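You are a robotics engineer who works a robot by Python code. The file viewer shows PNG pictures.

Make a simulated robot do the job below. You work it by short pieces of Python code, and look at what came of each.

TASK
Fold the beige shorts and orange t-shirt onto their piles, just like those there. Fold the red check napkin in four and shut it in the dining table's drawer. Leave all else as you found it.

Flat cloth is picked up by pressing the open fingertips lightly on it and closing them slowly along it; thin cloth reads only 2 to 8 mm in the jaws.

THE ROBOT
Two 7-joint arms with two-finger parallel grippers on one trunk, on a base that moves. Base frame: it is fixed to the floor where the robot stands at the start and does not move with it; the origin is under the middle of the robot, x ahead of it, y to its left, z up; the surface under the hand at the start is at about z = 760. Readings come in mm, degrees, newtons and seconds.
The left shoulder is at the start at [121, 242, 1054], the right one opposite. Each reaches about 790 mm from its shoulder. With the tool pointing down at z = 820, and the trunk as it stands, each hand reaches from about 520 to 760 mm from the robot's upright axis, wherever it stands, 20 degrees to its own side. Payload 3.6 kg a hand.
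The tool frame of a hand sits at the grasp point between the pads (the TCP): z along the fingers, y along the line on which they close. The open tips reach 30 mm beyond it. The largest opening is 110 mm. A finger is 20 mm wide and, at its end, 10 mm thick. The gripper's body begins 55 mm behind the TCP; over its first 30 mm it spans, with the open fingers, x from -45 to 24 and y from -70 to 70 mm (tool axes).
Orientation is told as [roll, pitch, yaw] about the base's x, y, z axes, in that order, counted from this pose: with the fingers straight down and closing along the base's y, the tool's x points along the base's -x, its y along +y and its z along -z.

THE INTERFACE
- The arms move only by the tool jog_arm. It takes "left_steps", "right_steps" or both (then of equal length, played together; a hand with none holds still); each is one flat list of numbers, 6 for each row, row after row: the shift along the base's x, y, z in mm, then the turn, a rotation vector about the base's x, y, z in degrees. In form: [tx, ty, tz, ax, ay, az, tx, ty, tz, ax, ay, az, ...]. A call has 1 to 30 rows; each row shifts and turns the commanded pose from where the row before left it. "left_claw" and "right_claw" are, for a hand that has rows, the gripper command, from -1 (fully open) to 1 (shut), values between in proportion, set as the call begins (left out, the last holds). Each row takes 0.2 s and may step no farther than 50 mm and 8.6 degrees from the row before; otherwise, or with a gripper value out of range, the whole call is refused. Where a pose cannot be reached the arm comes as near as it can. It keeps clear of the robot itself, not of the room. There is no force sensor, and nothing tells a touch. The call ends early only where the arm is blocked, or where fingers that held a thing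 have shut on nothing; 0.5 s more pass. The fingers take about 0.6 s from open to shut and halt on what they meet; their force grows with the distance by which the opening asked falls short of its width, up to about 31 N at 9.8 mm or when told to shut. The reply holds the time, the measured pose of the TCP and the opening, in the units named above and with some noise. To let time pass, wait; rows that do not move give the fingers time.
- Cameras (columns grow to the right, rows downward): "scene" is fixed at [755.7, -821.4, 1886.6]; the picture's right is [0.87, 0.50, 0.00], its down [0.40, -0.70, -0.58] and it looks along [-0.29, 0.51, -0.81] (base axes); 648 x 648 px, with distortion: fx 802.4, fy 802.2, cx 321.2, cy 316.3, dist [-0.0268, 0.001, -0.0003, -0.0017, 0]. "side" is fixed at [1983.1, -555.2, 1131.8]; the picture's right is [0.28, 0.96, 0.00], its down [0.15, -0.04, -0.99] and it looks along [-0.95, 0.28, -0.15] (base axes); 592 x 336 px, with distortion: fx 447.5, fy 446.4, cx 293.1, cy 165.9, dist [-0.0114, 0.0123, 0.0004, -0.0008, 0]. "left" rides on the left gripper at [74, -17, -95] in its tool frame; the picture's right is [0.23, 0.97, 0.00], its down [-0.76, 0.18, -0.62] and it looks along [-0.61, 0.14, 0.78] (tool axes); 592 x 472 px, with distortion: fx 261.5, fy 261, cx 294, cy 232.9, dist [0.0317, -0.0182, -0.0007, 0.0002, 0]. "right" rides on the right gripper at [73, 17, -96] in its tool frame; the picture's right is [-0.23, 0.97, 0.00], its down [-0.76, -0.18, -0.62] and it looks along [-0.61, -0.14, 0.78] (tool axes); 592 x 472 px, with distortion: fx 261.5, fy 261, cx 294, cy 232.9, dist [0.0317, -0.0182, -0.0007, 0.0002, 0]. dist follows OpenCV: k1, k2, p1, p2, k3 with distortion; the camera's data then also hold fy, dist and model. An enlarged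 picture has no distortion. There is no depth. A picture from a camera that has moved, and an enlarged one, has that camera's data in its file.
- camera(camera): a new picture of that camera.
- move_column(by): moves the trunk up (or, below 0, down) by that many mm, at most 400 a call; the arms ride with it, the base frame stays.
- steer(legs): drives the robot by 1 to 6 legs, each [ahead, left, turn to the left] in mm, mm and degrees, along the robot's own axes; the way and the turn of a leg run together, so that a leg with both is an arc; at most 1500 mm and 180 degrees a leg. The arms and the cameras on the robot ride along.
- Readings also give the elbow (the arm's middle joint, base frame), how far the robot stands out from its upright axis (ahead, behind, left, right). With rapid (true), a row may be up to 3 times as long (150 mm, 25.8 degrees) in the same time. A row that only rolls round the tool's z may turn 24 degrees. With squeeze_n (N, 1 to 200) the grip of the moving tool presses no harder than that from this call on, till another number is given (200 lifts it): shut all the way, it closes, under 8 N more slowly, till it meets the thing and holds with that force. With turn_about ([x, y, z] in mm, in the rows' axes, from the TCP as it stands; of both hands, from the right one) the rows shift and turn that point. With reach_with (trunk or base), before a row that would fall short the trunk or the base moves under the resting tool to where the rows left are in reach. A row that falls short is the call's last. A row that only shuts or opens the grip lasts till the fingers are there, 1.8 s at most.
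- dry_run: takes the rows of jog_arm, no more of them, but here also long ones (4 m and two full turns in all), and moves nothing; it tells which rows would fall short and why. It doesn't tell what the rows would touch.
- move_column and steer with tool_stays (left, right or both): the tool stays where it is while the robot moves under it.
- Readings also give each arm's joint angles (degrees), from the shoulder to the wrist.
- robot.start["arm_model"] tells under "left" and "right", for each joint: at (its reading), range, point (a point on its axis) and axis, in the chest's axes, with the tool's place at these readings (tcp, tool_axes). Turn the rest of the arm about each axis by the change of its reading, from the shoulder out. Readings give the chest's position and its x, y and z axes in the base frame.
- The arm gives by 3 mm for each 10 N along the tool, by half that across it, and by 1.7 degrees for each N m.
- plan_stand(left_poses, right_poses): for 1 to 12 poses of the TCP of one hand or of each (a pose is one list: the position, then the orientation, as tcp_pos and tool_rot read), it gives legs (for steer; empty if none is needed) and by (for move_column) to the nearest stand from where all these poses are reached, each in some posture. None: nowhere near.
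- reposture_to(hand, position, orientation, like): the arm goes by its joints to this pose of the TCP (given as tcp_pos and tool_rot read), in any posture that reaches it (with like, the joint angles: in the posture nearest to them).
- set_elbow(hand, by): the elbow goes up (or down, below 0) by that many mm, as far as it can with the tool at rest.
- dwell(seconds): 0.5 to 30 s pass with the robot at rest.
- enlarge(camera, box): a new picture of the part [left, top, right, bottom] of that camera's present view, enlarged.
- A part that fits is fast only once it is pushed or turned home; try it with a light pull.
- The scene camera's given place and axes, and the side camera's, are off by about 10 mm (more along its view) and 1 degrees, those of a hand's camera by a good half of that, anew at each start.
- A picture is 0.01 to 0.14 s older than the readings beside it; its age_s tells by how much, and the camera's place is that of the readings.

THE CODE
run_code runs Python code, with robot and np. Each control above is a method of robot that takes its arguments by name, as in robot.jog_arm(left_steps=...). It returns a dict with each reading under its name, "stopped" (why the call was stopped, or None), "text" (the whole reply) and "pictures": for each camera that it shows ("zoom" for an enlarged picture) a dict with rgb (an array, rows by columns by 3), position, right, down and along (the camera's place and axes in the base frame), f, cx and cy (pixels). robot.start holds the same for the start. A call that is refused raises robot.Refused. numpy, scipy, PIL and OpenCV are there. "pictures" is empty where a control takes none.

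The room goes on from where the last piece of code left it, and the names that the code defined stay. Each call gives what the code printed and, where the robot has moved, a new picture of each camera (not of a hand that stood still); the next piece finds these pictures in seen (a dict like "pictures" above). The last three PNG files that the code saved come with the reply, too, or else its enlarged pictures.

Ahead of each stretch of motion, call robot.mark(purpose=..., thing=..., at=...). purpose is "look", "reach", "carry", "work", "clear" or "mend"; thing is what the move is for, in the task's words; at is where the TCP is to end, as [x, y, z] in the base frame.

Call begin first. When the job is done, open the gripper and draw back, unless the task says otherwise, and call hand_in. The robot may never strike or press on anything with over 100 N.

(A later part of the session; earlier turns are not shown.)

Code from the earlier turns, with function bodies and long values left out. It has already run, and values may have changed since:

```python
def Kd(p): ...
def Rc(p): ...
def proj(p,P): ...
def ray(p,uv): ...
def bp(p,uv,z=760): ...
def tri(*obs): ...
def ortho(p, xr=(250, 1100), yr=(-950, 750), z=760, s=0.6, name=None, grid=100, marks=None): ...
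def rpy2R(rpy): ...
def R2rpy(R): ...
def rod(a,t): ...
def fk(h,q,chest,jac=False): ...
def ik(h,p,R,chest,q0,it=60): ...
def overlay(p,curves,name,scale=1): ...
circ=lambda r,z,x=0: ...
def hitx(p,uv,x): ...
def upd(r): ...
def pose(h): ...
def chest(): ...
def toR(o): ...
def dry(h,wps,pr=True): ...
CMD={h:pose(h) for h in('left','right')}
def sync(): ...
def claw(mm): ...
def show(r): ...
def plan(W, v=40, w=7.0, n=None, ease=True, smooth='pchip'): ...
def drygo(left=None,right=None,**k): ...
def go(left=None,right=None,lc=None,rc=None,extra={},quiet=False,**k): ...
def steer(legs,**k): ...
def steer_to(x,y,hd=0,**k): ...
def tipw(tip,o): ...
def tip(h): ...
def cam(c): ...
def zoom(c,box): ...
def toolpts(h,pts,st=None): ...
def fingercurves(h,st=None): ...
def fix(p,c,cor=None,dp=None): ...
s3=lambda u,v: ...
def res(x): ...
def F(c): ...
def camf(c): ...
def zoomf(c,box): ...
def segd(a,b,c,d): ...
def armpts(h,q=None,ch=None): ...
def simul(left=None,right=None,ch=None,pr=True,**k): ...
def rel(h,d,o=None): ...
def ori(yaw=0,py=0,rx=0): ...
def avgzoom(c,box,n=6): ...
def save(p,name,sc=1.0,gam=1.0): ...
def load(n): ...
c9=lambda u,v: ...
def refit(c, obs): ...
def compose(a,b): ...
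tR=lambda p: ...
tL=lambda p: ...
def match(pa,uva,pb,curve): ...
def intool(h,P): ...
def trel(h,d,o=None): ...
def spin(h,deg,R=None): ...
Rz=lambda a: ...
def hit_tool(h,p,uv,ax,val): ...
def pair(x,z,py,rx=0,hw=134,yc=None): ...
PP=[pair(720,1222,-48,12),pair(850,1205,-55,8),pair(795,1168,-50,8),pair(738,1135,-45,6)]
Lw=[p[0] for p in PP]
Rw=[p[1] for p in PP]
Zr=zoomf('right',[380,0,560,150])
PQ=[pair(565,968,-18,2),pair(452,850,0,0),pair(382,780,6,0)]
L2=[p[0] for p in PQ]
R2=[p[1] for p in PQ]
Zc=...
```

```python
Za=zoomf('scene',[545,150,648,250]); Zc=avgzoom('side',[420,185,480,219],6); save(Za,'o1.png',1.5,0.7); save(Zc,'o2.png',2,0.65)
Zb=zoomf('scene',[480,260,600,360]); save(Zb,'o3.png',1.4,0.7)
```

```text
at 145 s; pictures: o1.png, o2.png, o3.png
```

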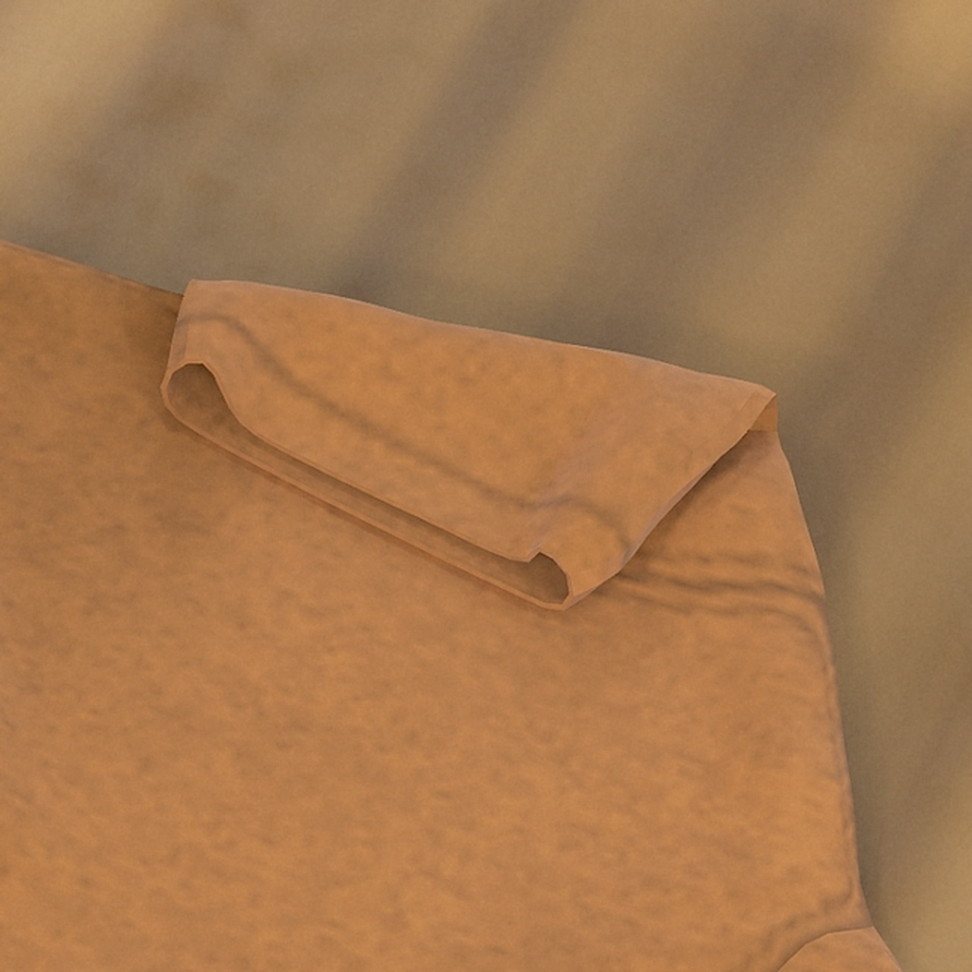

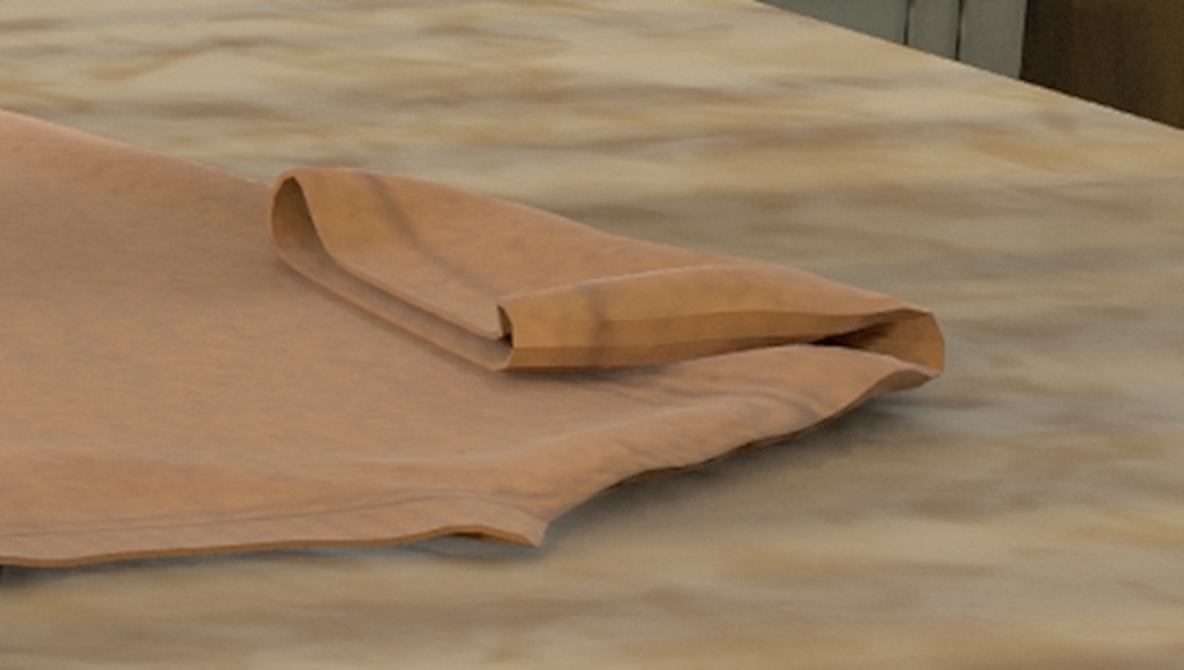

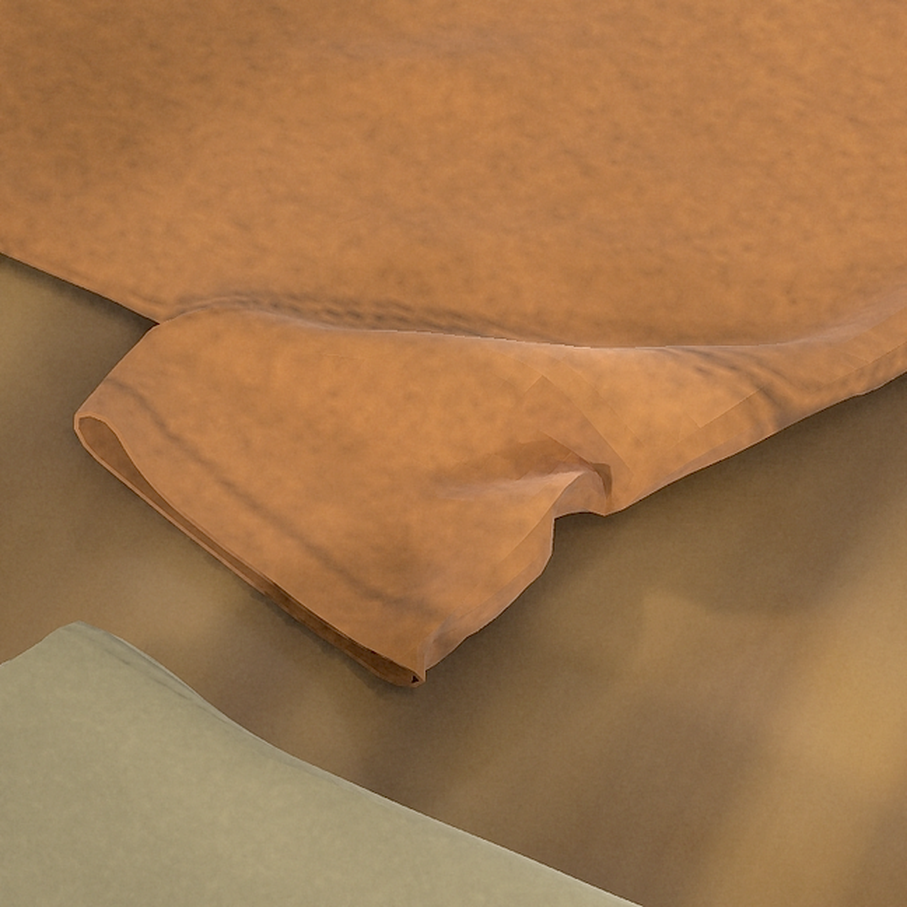

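```python
print('top',tri((Za,(548/1.5,552/1.5)),(Zc,(502/2,300/2))),'bot',tri((Za,(560/1.5,607/1.5)),(Zc,(503/2,369/2))),'fold',tri((Za,(775/1.5,395/1.5)),(Zc,(935/2,312/2))),'neck',tri((Za,(870/1.5,926/1.5)),(Zc,(540/2,543/2))))
print(bp(Za,[(560/1.5,607/1.5)],767),bp(Za,[(548/1.5,552/1.5)],781))
oR=[0,-40,70]
Rw=[tipw([384,112,830],ori(90,6)),tipw([560,250,870],[0,-25,76]),tipw([695,368,815],oR)]
s=simul(None,Rw); drygo(None,Rw+[tipw([700,380,774],oR)])
```

```text
top (array([700.91180532, 369.60743444, 770.21554131]), [3.084167856580695, 3.0841678565804753]) bot (array([707.27863641, 366.17951812, 759.95544478]), [3.5758336409543494, 3.5758336409543046]) fold (array([727.74743198, 437.99429746, 768.44150805]), [3.130077227101719, 3.130077227101812]) neck (array([787.07853946, 317.92540231, 753.92878142]), [4.774482038948923, 4.7744820389485785])
[[708.45414607 363.74332957 767.        ]] [[702.16668074 362.43575456 781.        ]]
[(267, [0]), (266, [1]), (257, [0]), (240, [0]), (222, [0]), (212, [0]), (211, [0]), (218, [0]), (229, [0]), (244, [0]), (259, [0]), (274, [0]), (279, [0])] [  82.   42.  -80.  143.  124. -124.   52.] [  79.    1.  -58.   70. -141.   79.  143.] elbows [415. 664. 956.] [469.  15. 922.]
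dry 14 rows: every row is in reach
at 145 s; pictures: scene, side
```

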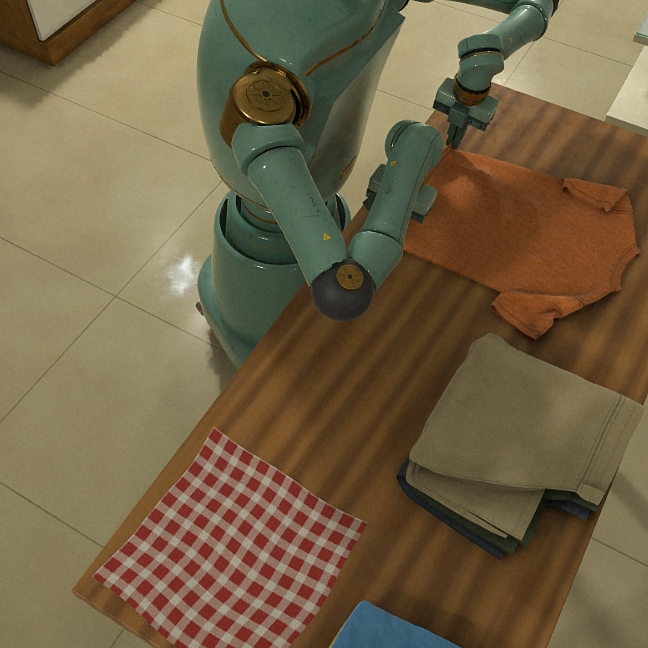

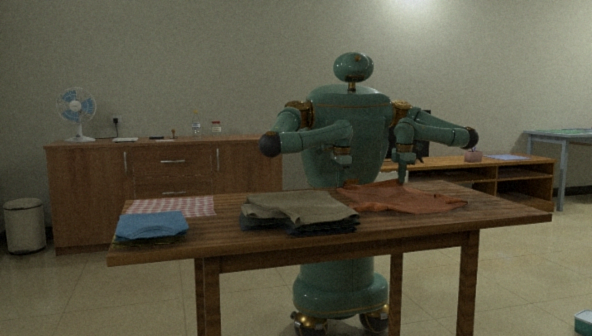

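```python
robot.mark(purpose='reach',thing='orange t-shirt',at=[690,345,835])
Rw=[tipw([374,110,786],ori(90,8)),tipw([376,112,835],ori(90,8)),tipw([560,245,870],[0,-25,76]),tipw([699,362,808],oR)]
if drygo(None,Rw):
    go(None,Rw[:1],rc=34,n=2,quiet=True)
    go(None,Rw[1:])
    Zr=zoomf('right',[170,40,410,240]); save(Zr,'o1.png',1.8,0.8)
    ortho(Zr,xr=(640,780),yr=(320,460),s=5,z=772,grid=10,name='o2.png',marks=[tip('right')])
```

```text
dry 14 rows: every row is in reach
stopped: None | t 148.7 | base [61.7, 232.1, 0.1] | chest [165.9, 234.8, 1058.6]
  left [385.5, 377.9, 810.8] [-6.0, 0.0, -90.1] gap 2.7 err [ 0.4 -1.1  1. ] q [82, 42, -80, 143, 124, -124, 52]
  right [691.7, 342.7, 830.3] [0.1, -39.7, 70.1] gap 33.6 err [-0.7 -1.2 -0.7] q [78, 1, -58, 69, -140, 79, 141]
at 149 s; pictures: scene, right, side, o1.png, o2.png
```

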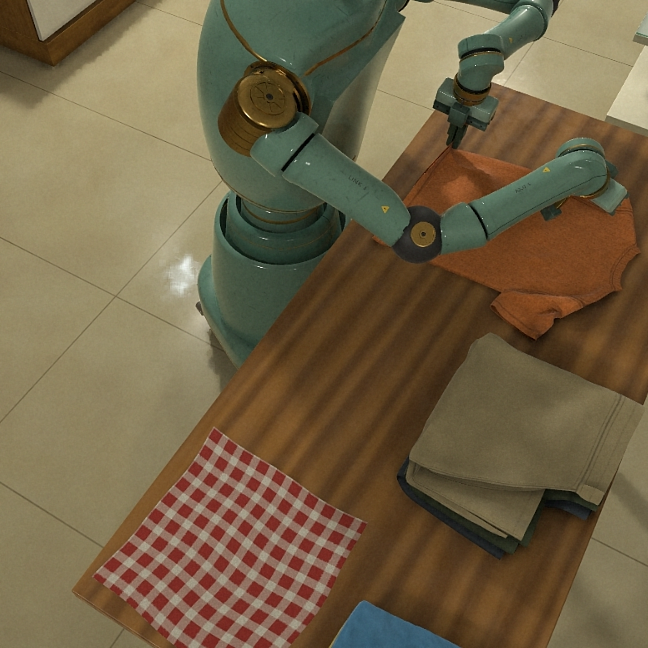

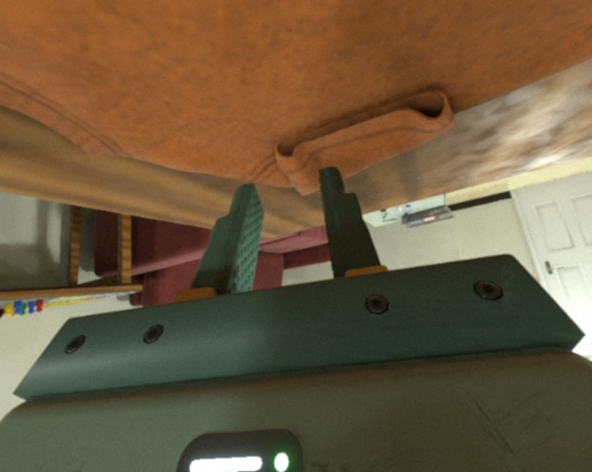

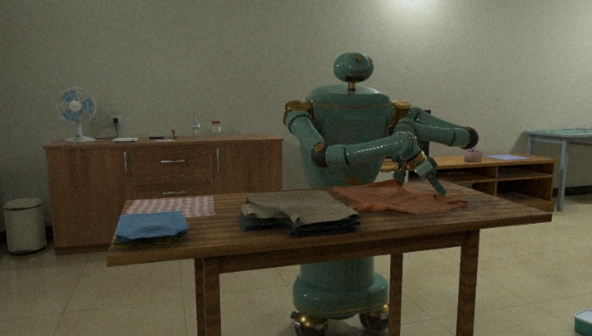

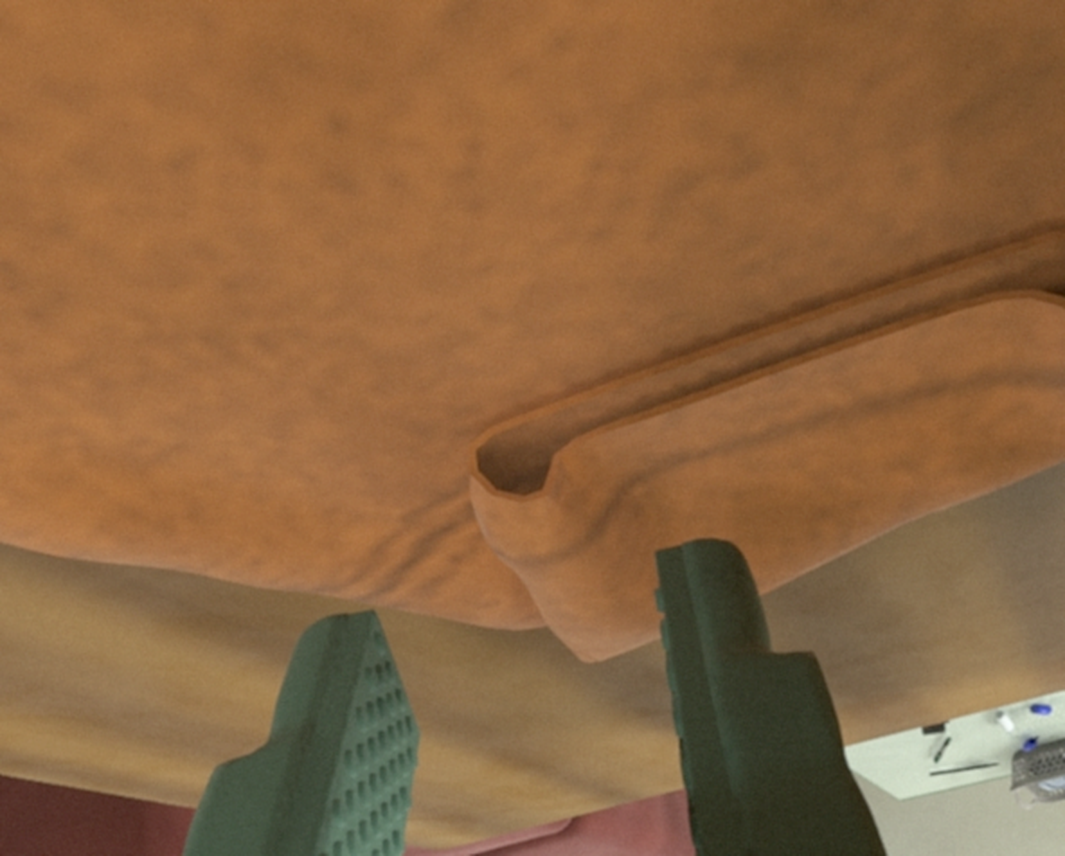

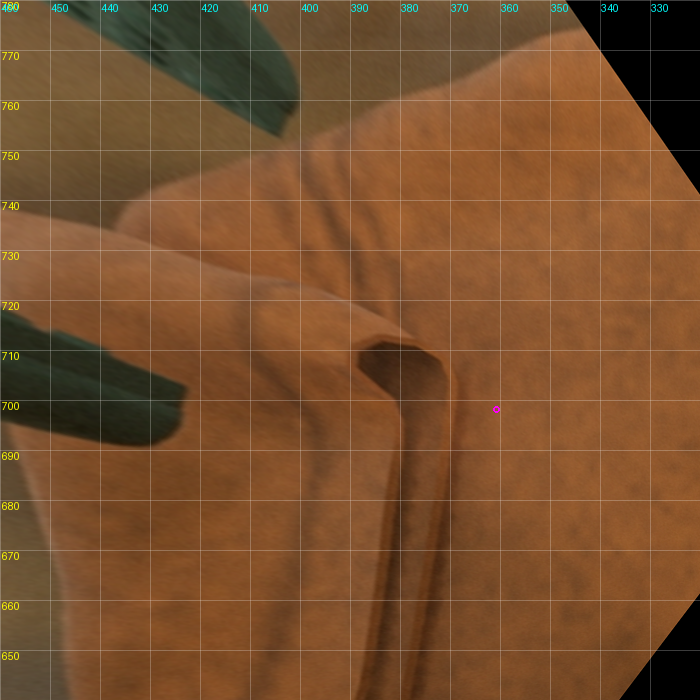

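```python
print(tri((Za,(548/1.5,552/1.5)),(Zr,(522/1.8,497/1.8))),tri((Za,(560/1.5,607/1.5)),(Zr,(485/1.8,435/1.8))))
go(None,[tipw([706,388,776],oR)],v=16)
Zr=zoomf('right',[190,90,400,260]); save(Zr,'o1.png',1.8,0.8); Zc=avgzoom('side',[415,175,480,215],3); save(Zc,'o2.png',1.8,0.65)
```

```text
(array([700.75521524, 365.49784899, 782.3227407 ]), [3.352815032832071, 3.3528150328321398]) (array([707.07535869, 368.7434635 , 767.79675847]), [4.224439733951658, 4.224439733951693])
stopped: None | t 149.8 | base [61.7, 232.1, 0.1] | chest [165.9, 234.7, 1058.6]
  left [385.5, 377.9, 810.8] [-6.0, 0.0, -90.1] gap 2.7 err [ 0.4 -1.1  1. ] q [82, 42, -80, 143, 124, -124, 52]
  right [698.8, 368.9, 799.4] [0.1, -39.8, 70.1] gap 33.6 err [-0.6 -1.   0.4] q [77, -4, -58, 60, -140, 74, 139]
at 150 s; pictures: scene, right, side, o1.png, o2.png
```

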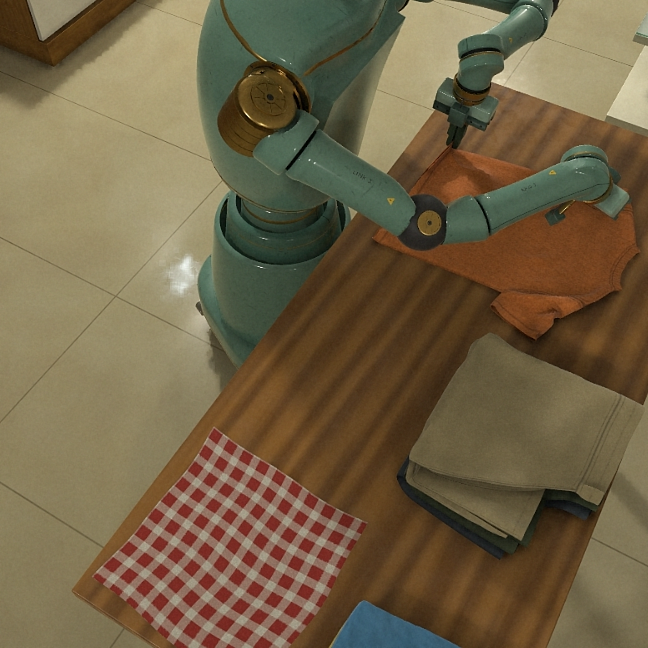

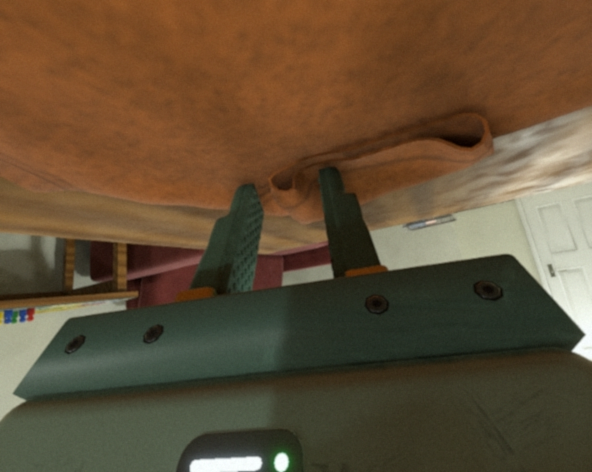

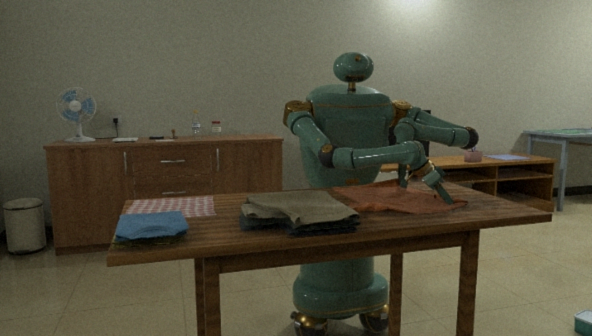

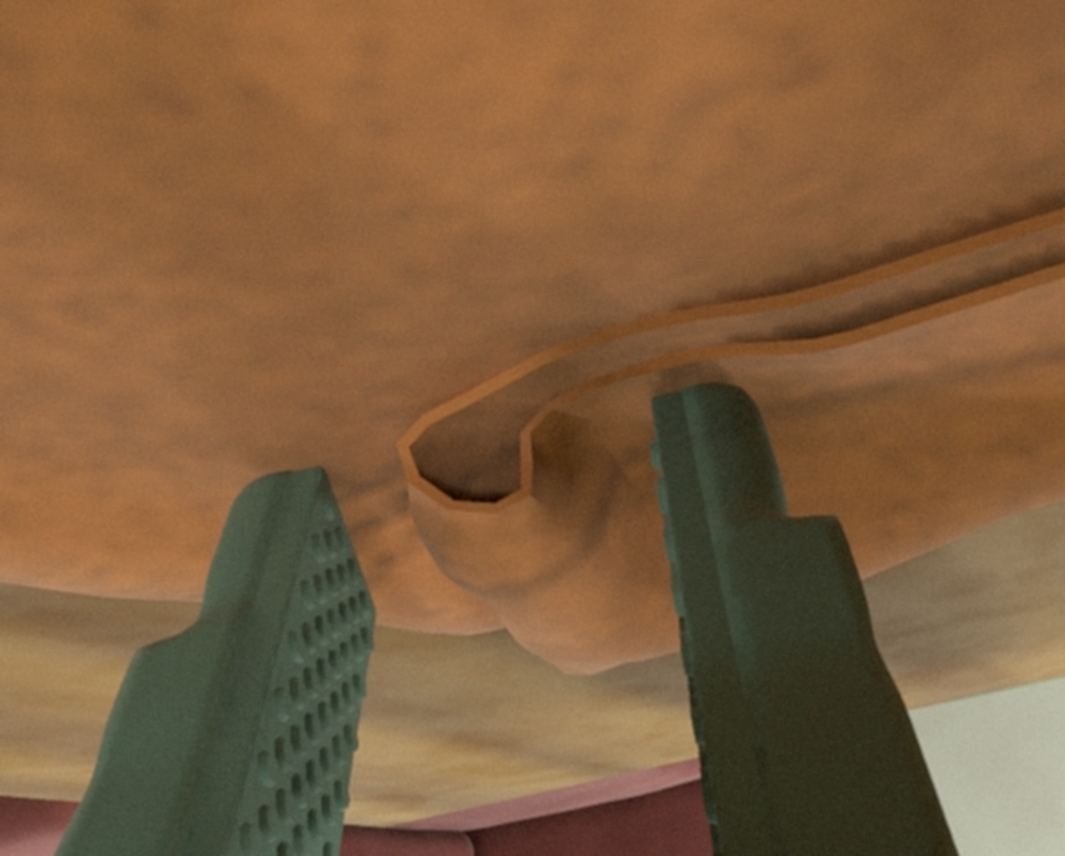

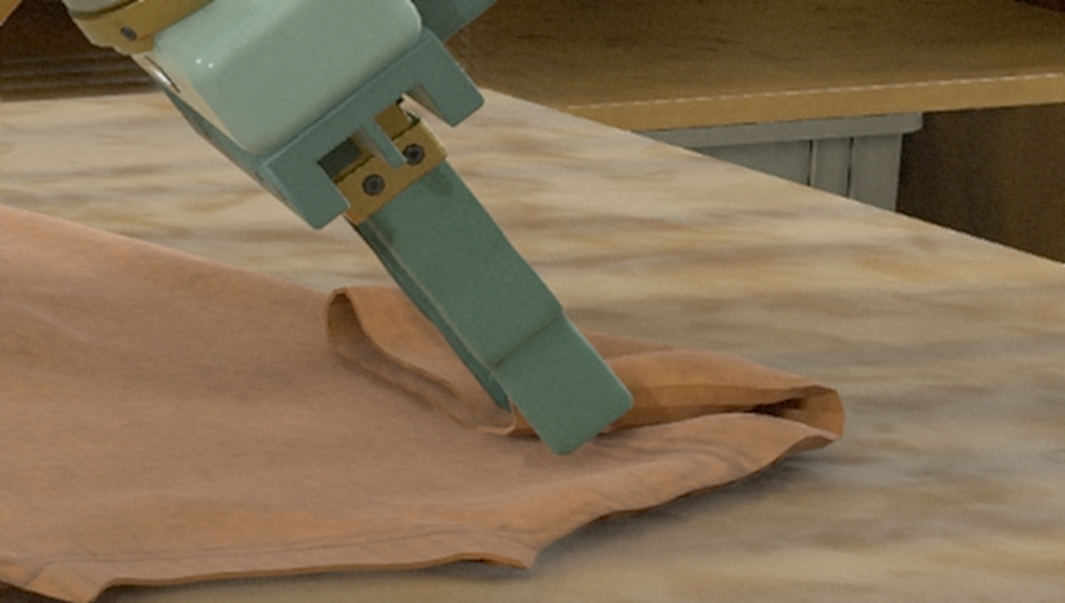

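```python
robot.mark(purpose='work',thing='orange t-shirt',at=CMD['right'][0].tolist())
go(None,[trel('right',[0,3,0])],n=4,rc=0,extra=dict(squeeze_n=30))
Zr=zoomf('right',[190,90,400,260]); save(Zr,'o1.png',1.5,0.8)
Za=zoomf('scene',[340,60,648,368]); ortho(Za,xr=(280,900),yr=(-40,560),s=1.5,name='o2.png',grid=50,z=764,marks=[tip('left'),tip('right')])
```

```text
stopped: None | t 151.6 | base [61.7, 232.1, 0.1] | chest [165.9, 234.7, 1058.6]
  left [385.5, 377.9, 810.8] [-6.0, 0.0, -90.1] gap 2.7 err [ 0.4 -1.1  1. ] q [82, 42, -80, 143, 124, -124, 52]
  right [696.8, 369.7, 798.8] [-0.1, -40.2, 70.2] gap 2.5 err [ 0.2 -1.2 -0.2] q [77, -4, -58, 60, -140, 73, 139]
at 152 s; pictures: scene, right, side, o1.png, o2.png
```

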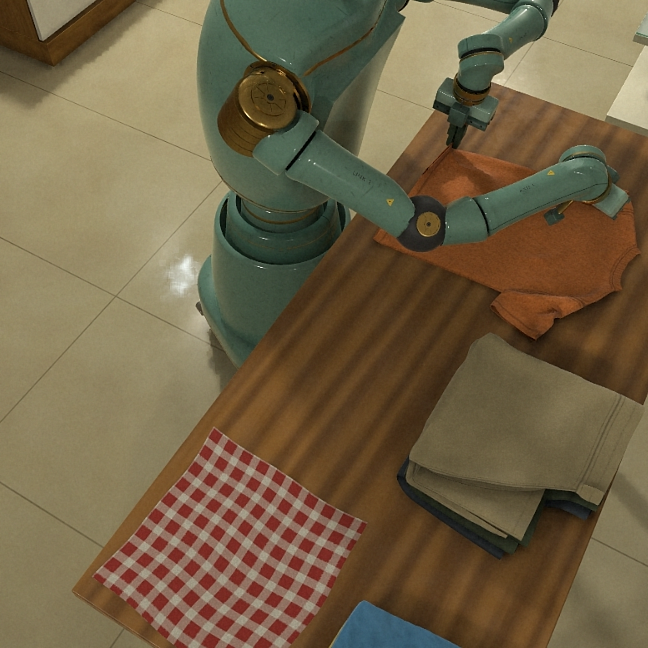

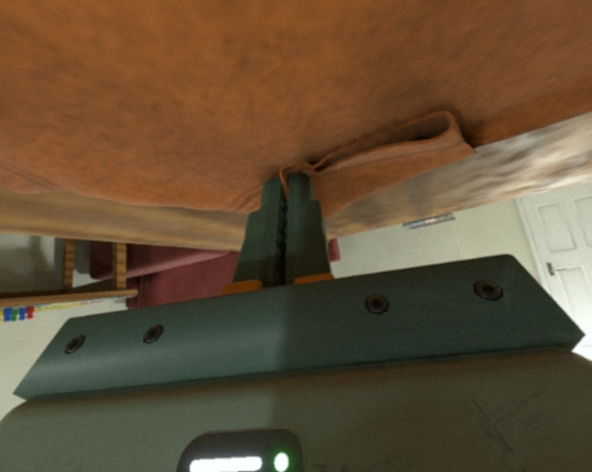

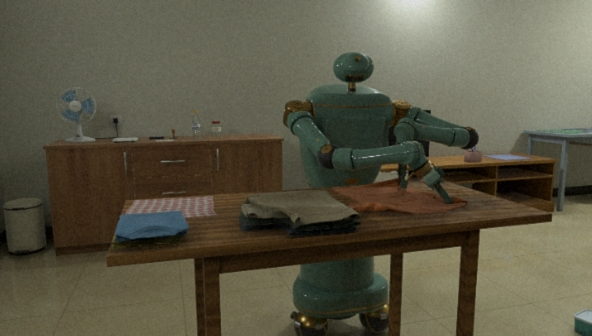

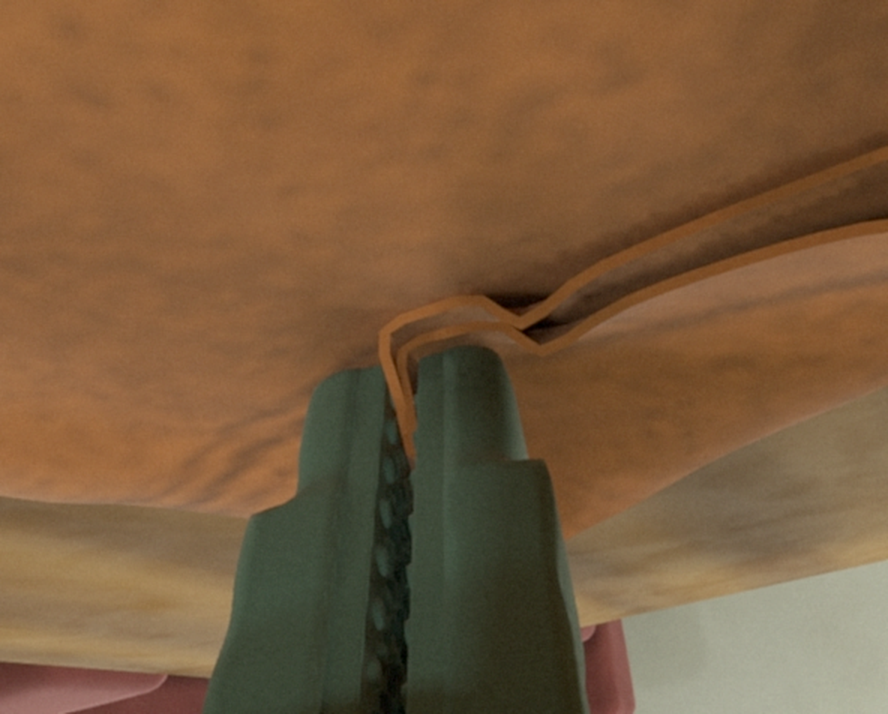

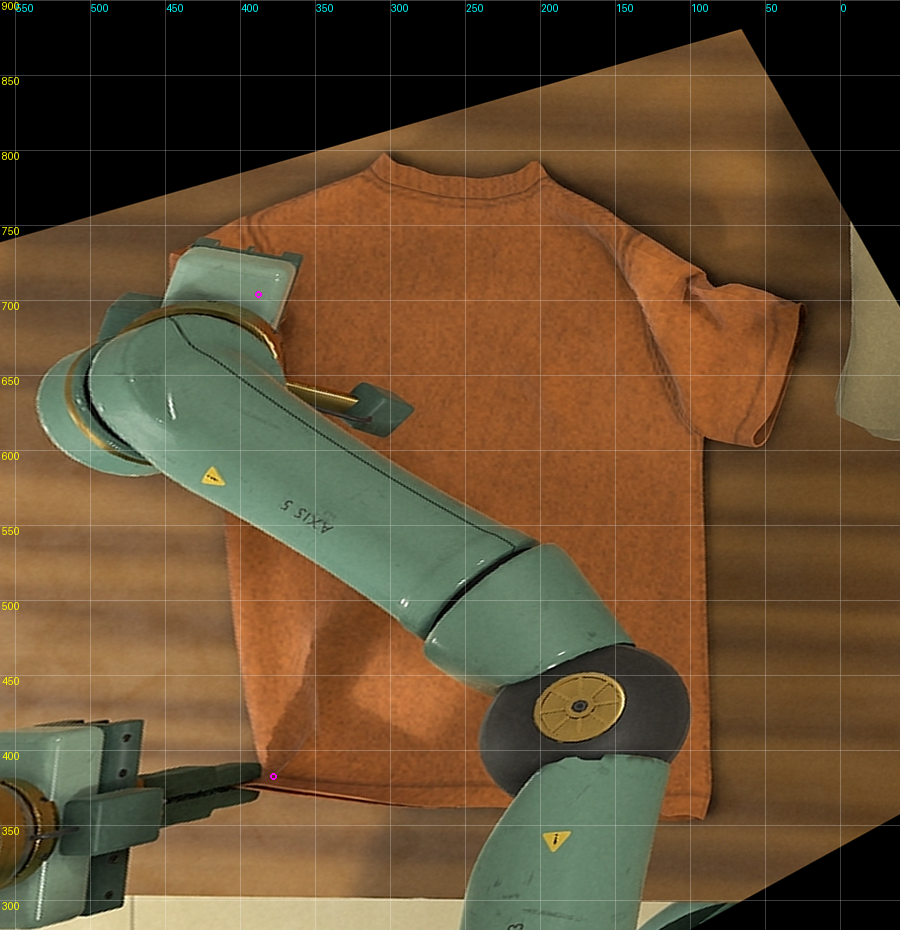

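```python
Lw=[tipw([381,372,802],ori(-125,6)),tipw([379,335,814],ori(-175,5)),tipw([378,290,783],ori(-230,4))]
Rw=[tipw([700,355,825],[0,-40,66]),tipw([691,280,848],[0,-40,58]),tipw([682,206,783],[0,-40,50])]
s=simul(Lw,Rw,w=8,v=25)
robot.mark(purpose='work',thing='orange t-shirt',at=Rw[-1][0].tolist())
if drygo(Lw,Rw,w=8,v=25) and min(x[0] for x in s)>120:
    go(Lw,Rw,w=8,v=25,extra=dict(squeeze_n=200))
    Za=zoomf('scene',[340,60,648,368]); ortho(Za,xr=(280,900),yr=(-40,560),s=1.5,name='o1.png',grid=50,z=768,marks=[tip('left'),tip('right')])
    Zc=avgzoom('side',[320,160,490,230],2); save(Zc,'o2.png',2,0.7)
```

```text
[(269, [3, 0]), (270, [4, 0]), (272, [4, 0]), (273, [4, 0]), (274, [4, 0]), (275, [4, 0]), (277, [3, 0]), (278, [2, 0]), (280, [0, 0]), (280, [0, 0]), (280, [0, 0]), (280, [0, 0]), (279, [0, 0]), (279, [0, 0]), (279, [0, 0]), (279, [0, 0]), (279, [0, 0]), (278, [0, 0]), (278, [0, 0])] [  70.   18.  -71.  135.  140. -157.  -55.] [  66.   26.  -54.  100. -152.   81.  163.] elbows [435. 549. 881.] [ 417. -122.  877.]
dry 19 rows: every row is in reach
stopped: None | t 155.9 | base [61.7, 232.1, 0.1] | chest [165.9, 234.8, 1058.9]
  left [380.0, 289.1, 813.2] [2.9, -2.3, 130.2] gap 2.7 err [-0.1 -0.9  0.3] q [78, 20, -78, 135, 128, -138, -67]
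  right [668.8, 191.0, 805.7] [-0.2, -39.7, 50.0] gap 2.5 err [-0.8 -0.2 -0.3] q [66, 26, -54, 100, -153, 82, 163]
at 156 s; pictures: scene, right, left, side, o1.png, o2.png
```

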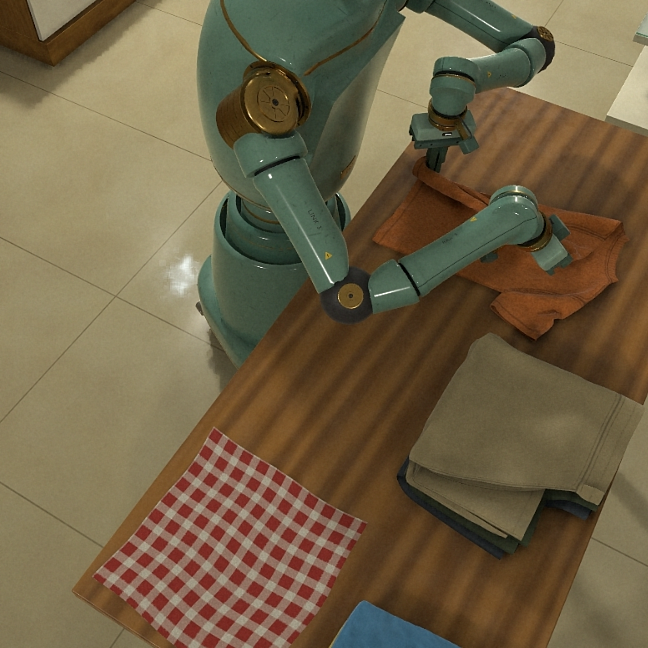

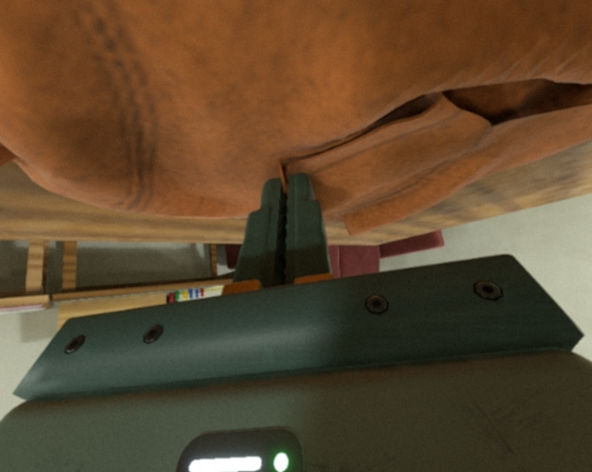

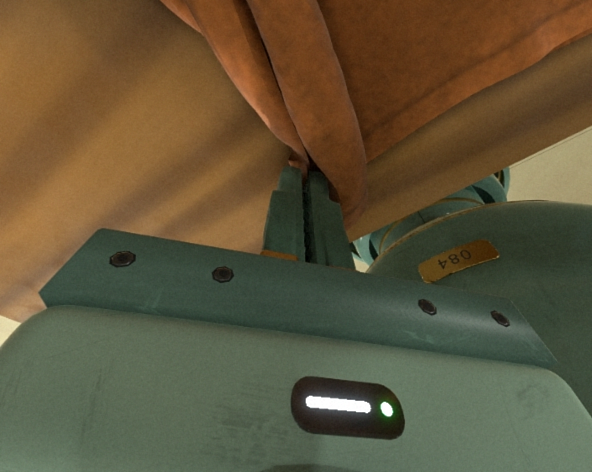

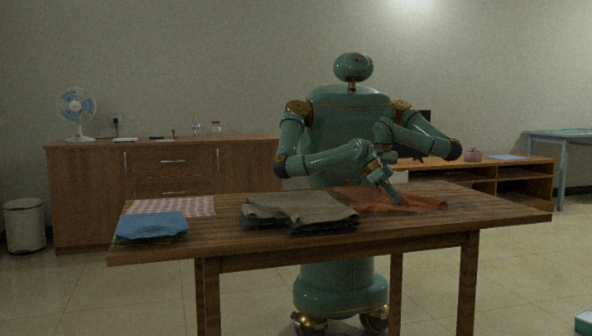

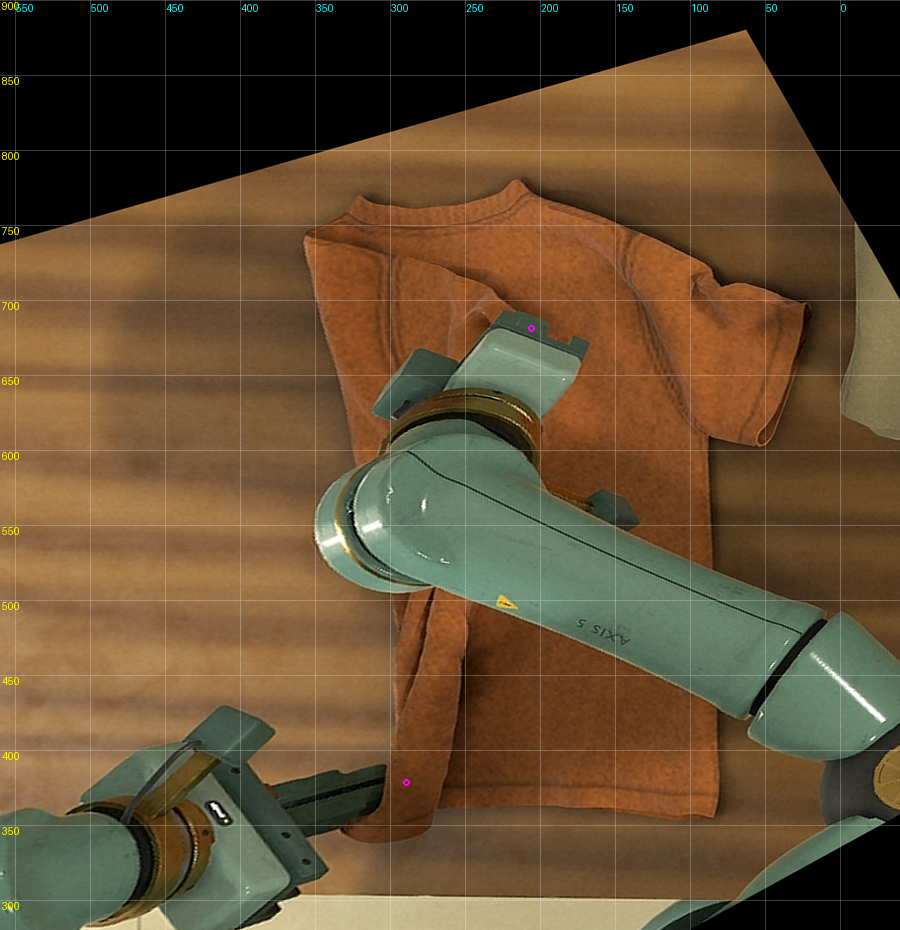

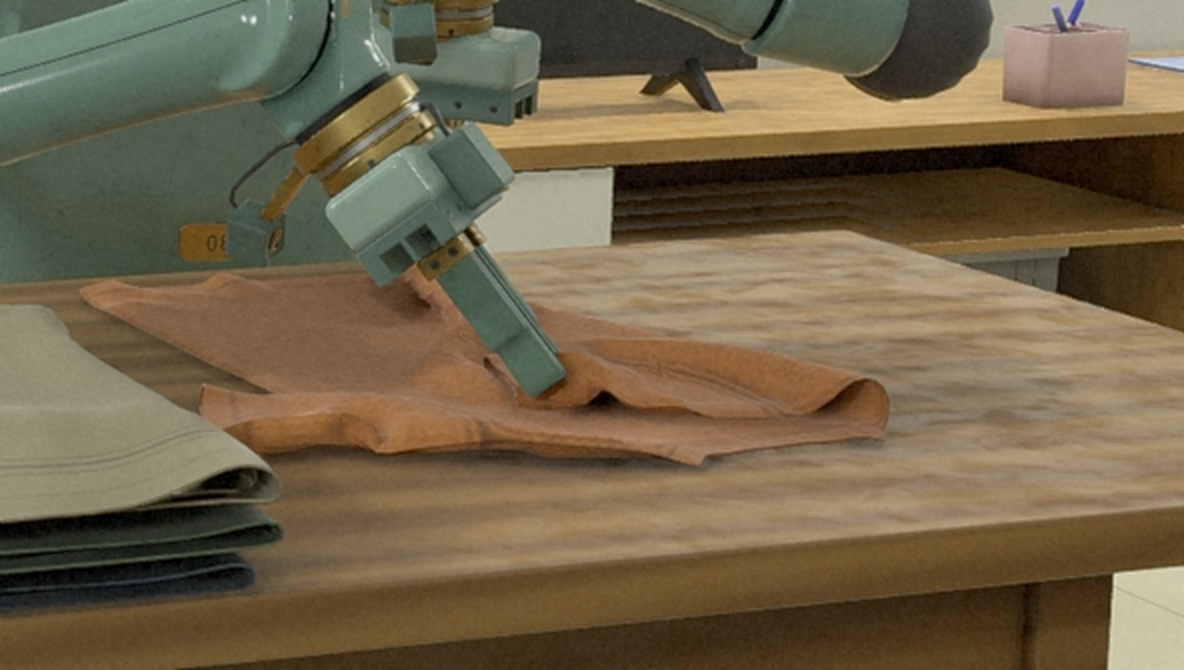

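```python
save(zoomf('scene',[390,135,520,265]),'o1.png',1.5,0.7); save(zoomf('left',[130,0,430,250]),'o2.png',1.8,0.7); save(zoomf('right',[300,20,592,250]),'o3.png',1.8,0.7)
```

```text
at 156 s; pictures: o1.png, o2.png, o3.png
```

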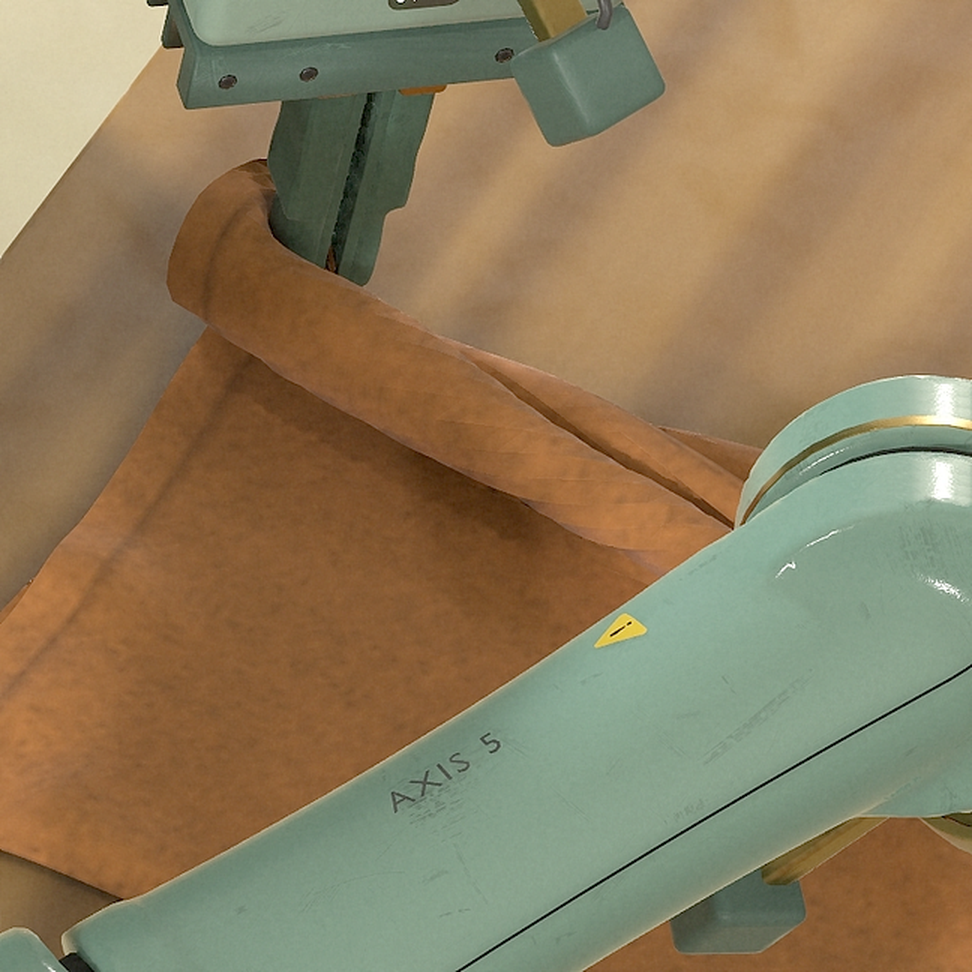

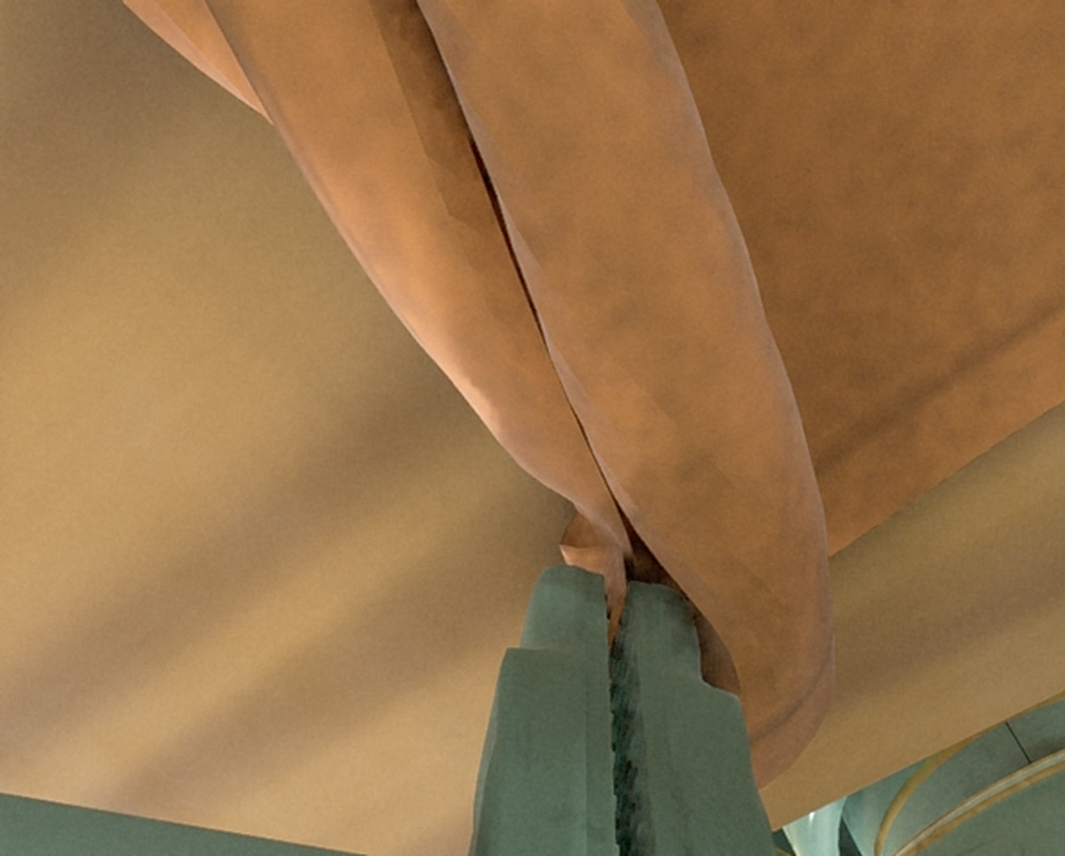

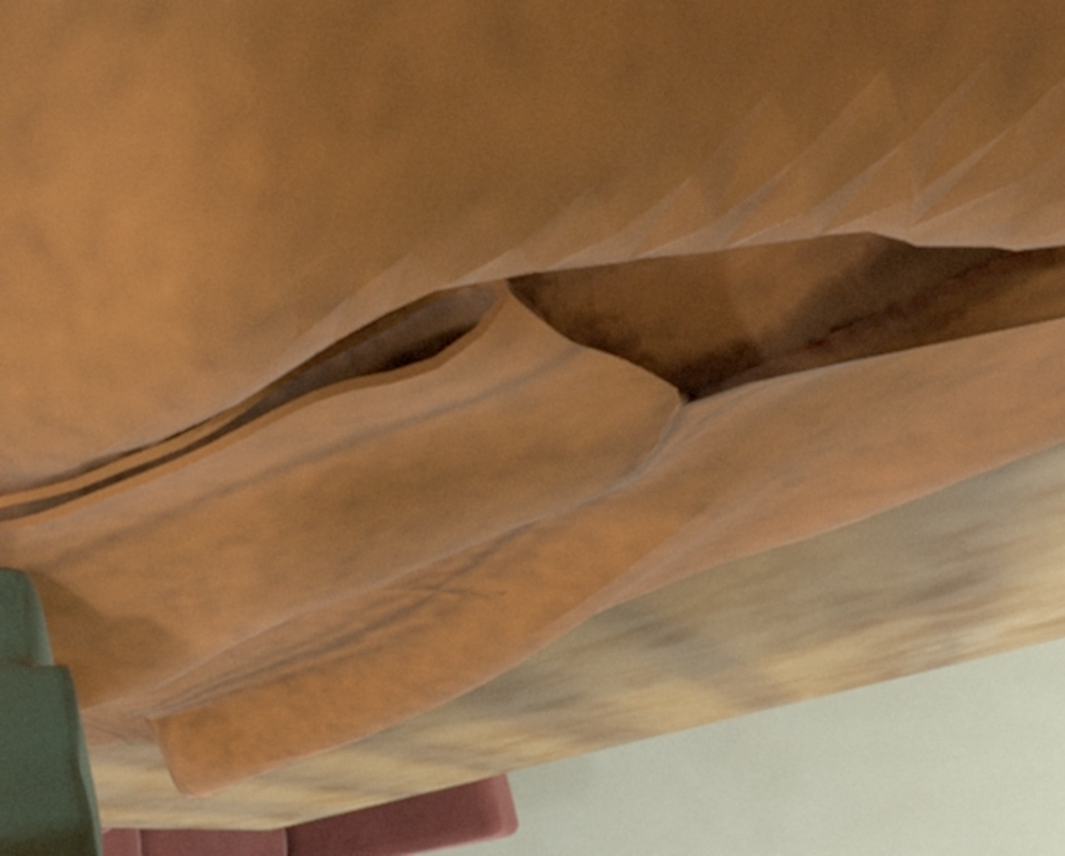

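```python
Lw=[tipw([378,312,820],ori(-185,5)),tipw([377,365,822],ori(-135,6)),tipw([376,408,782],ori(-90,6))]
Rw=[tipw([686,260,870],[0,-38,52]),tipw([688,370,905],[0,-36,56]),tipw([690,455,868],[0,-35,60])]
s=simul(Lw,Rw,w=8,v=25)
robot.mark(purpose='mend',thing='orange t-shirt',at=Lw[-1][0].tolist())
if drygo(Lw,Rw,w=8,v=25) and min(x[0] for x in s)>120:
    go(Lw,Rw,w=8,v=25)
    Za=zoomf('scene',[340,60,648,368]); ortho(Za,xr=(280,900),yr=(-40,560),s=1.5,name='o1.png',grid=50,z=765,marks=[tip('left'),tip('right')])
    Zc=avgzoom('side',[320,160,490,230],2); save(Zc,'o2.png',2,0.7)
```

```text
[(277, [0, 0]), (274, [0, 0]), (271, [0, 0]), (267, [0, 0]), (263, [0, 0]), (260, [0, 0]), (257, [0, 0]), (254, [0, 0]), (251, [0, 0]), (248, [0, 0]), (241, [3, 0]), (234, [6, 0]), (228, [9, 0]), (223, [11, 0]), (218, [13, 0]), (214, [15, 0]), (210, [16, 0]), (206, [17, 0]), (205, [17, 0])] [ 112.   46. -110.  141.  117.  -92.   31.] [  90.  -18.  -60.   52. -150.   84.  156.] elbows [ 420.  682. 1066.] [467. 113. 985.]
dry 19 rows: left hand would fall short: row 14, 16, 18 (row 14: joint 4 at its end (1 is at the shoulder); short by 5.0 mm and 4.0 degrees; the last pose is in reach with the trunk moved by 50.0 mm; with reach_with the robot looks for a place from which the rows are in reach)
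at 156 s; pictures: scene, side
```

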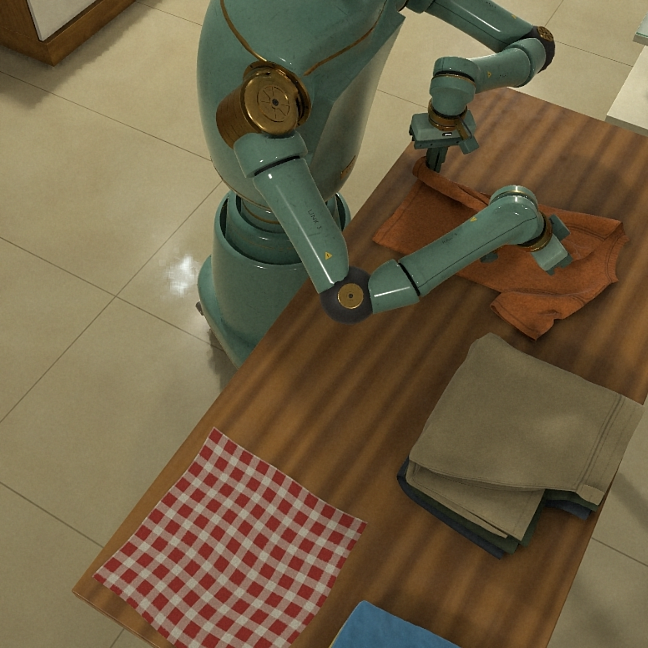

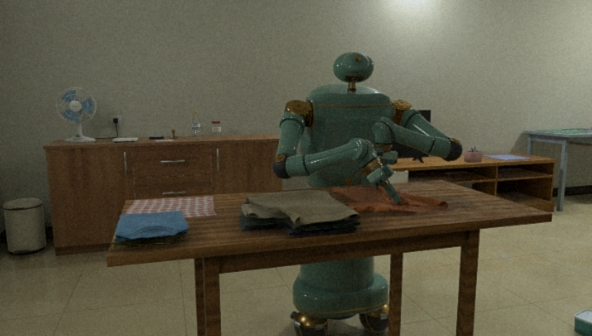

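```python
Lw=[tipw([378,312,820],ori(-185,6)),tipw([377,365,822],ori(-135,8,6)),tipw([376,408,784],ori(-90,9,12))]
s=simul(Lw,Rw,w=8,v=25)
if drygo(Lw,Rw,w=8,v=25) and min(x[0] for x in s)>120:
    go(Lw,Rw,w=8,v=25)
    Za=zoomf('scene',[340,60,648,368]); ortho(Za,xr=(280,900),yr=(-40,560),s=1.5,name='o1.png',grid=50,z=765,marks=[tip('left'),tip('right')])
    Zc=avgzoom('side',[320,160,490,230],2); save(Zc,'o2.png',2,0.7)
```

```text
[(276, [0, 0]), (273, [0, 0]), (269, [0, 0]), (265, [0, 0]), (261, [0, 0]), (257, [0, 0]), (253, [0, 0]), (248, [0, 0]), (243, [0, 0]), (238, [0, 0]), (233, [0, 0]), (227, [0, 0]), (222, [0, 0]), (218, [0, 0]), (213, [0, 0]), (208, [0, 0]), (202, [0, 0]), (194, [0, 0]), (190, [0, 0])] [ 107.   37. -105.  140.  126. -110.   47.] [  90.  -18.  -60.   52. -150.   84.  156.] elbows [ 448.  644. 1050.] [467. 113. 985.]
dry 19 rows: every row is in reach
stopped: None | t 160.2 | base [61.7, 232.1, 0.1] | chest [165.8, 234.8, 1058.8]
  left [380.4, 401.4, 813.2] [-9.4, 11.8, -92.0] gap 2.7 err [-0.2 -0.4  0.2] q [108, 37, -106, 140, 126, -108, 46]
  right [681.0, 439.0, 891.9] [0.0, -35.0, 59.8] gap 2.5 err [-0.4 -1.1 -0.7] q [92, -16, -64, 53, -145, 82, 159]
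at 161 s; pictures: scene, right, left, side, o1.png, o2.png
```

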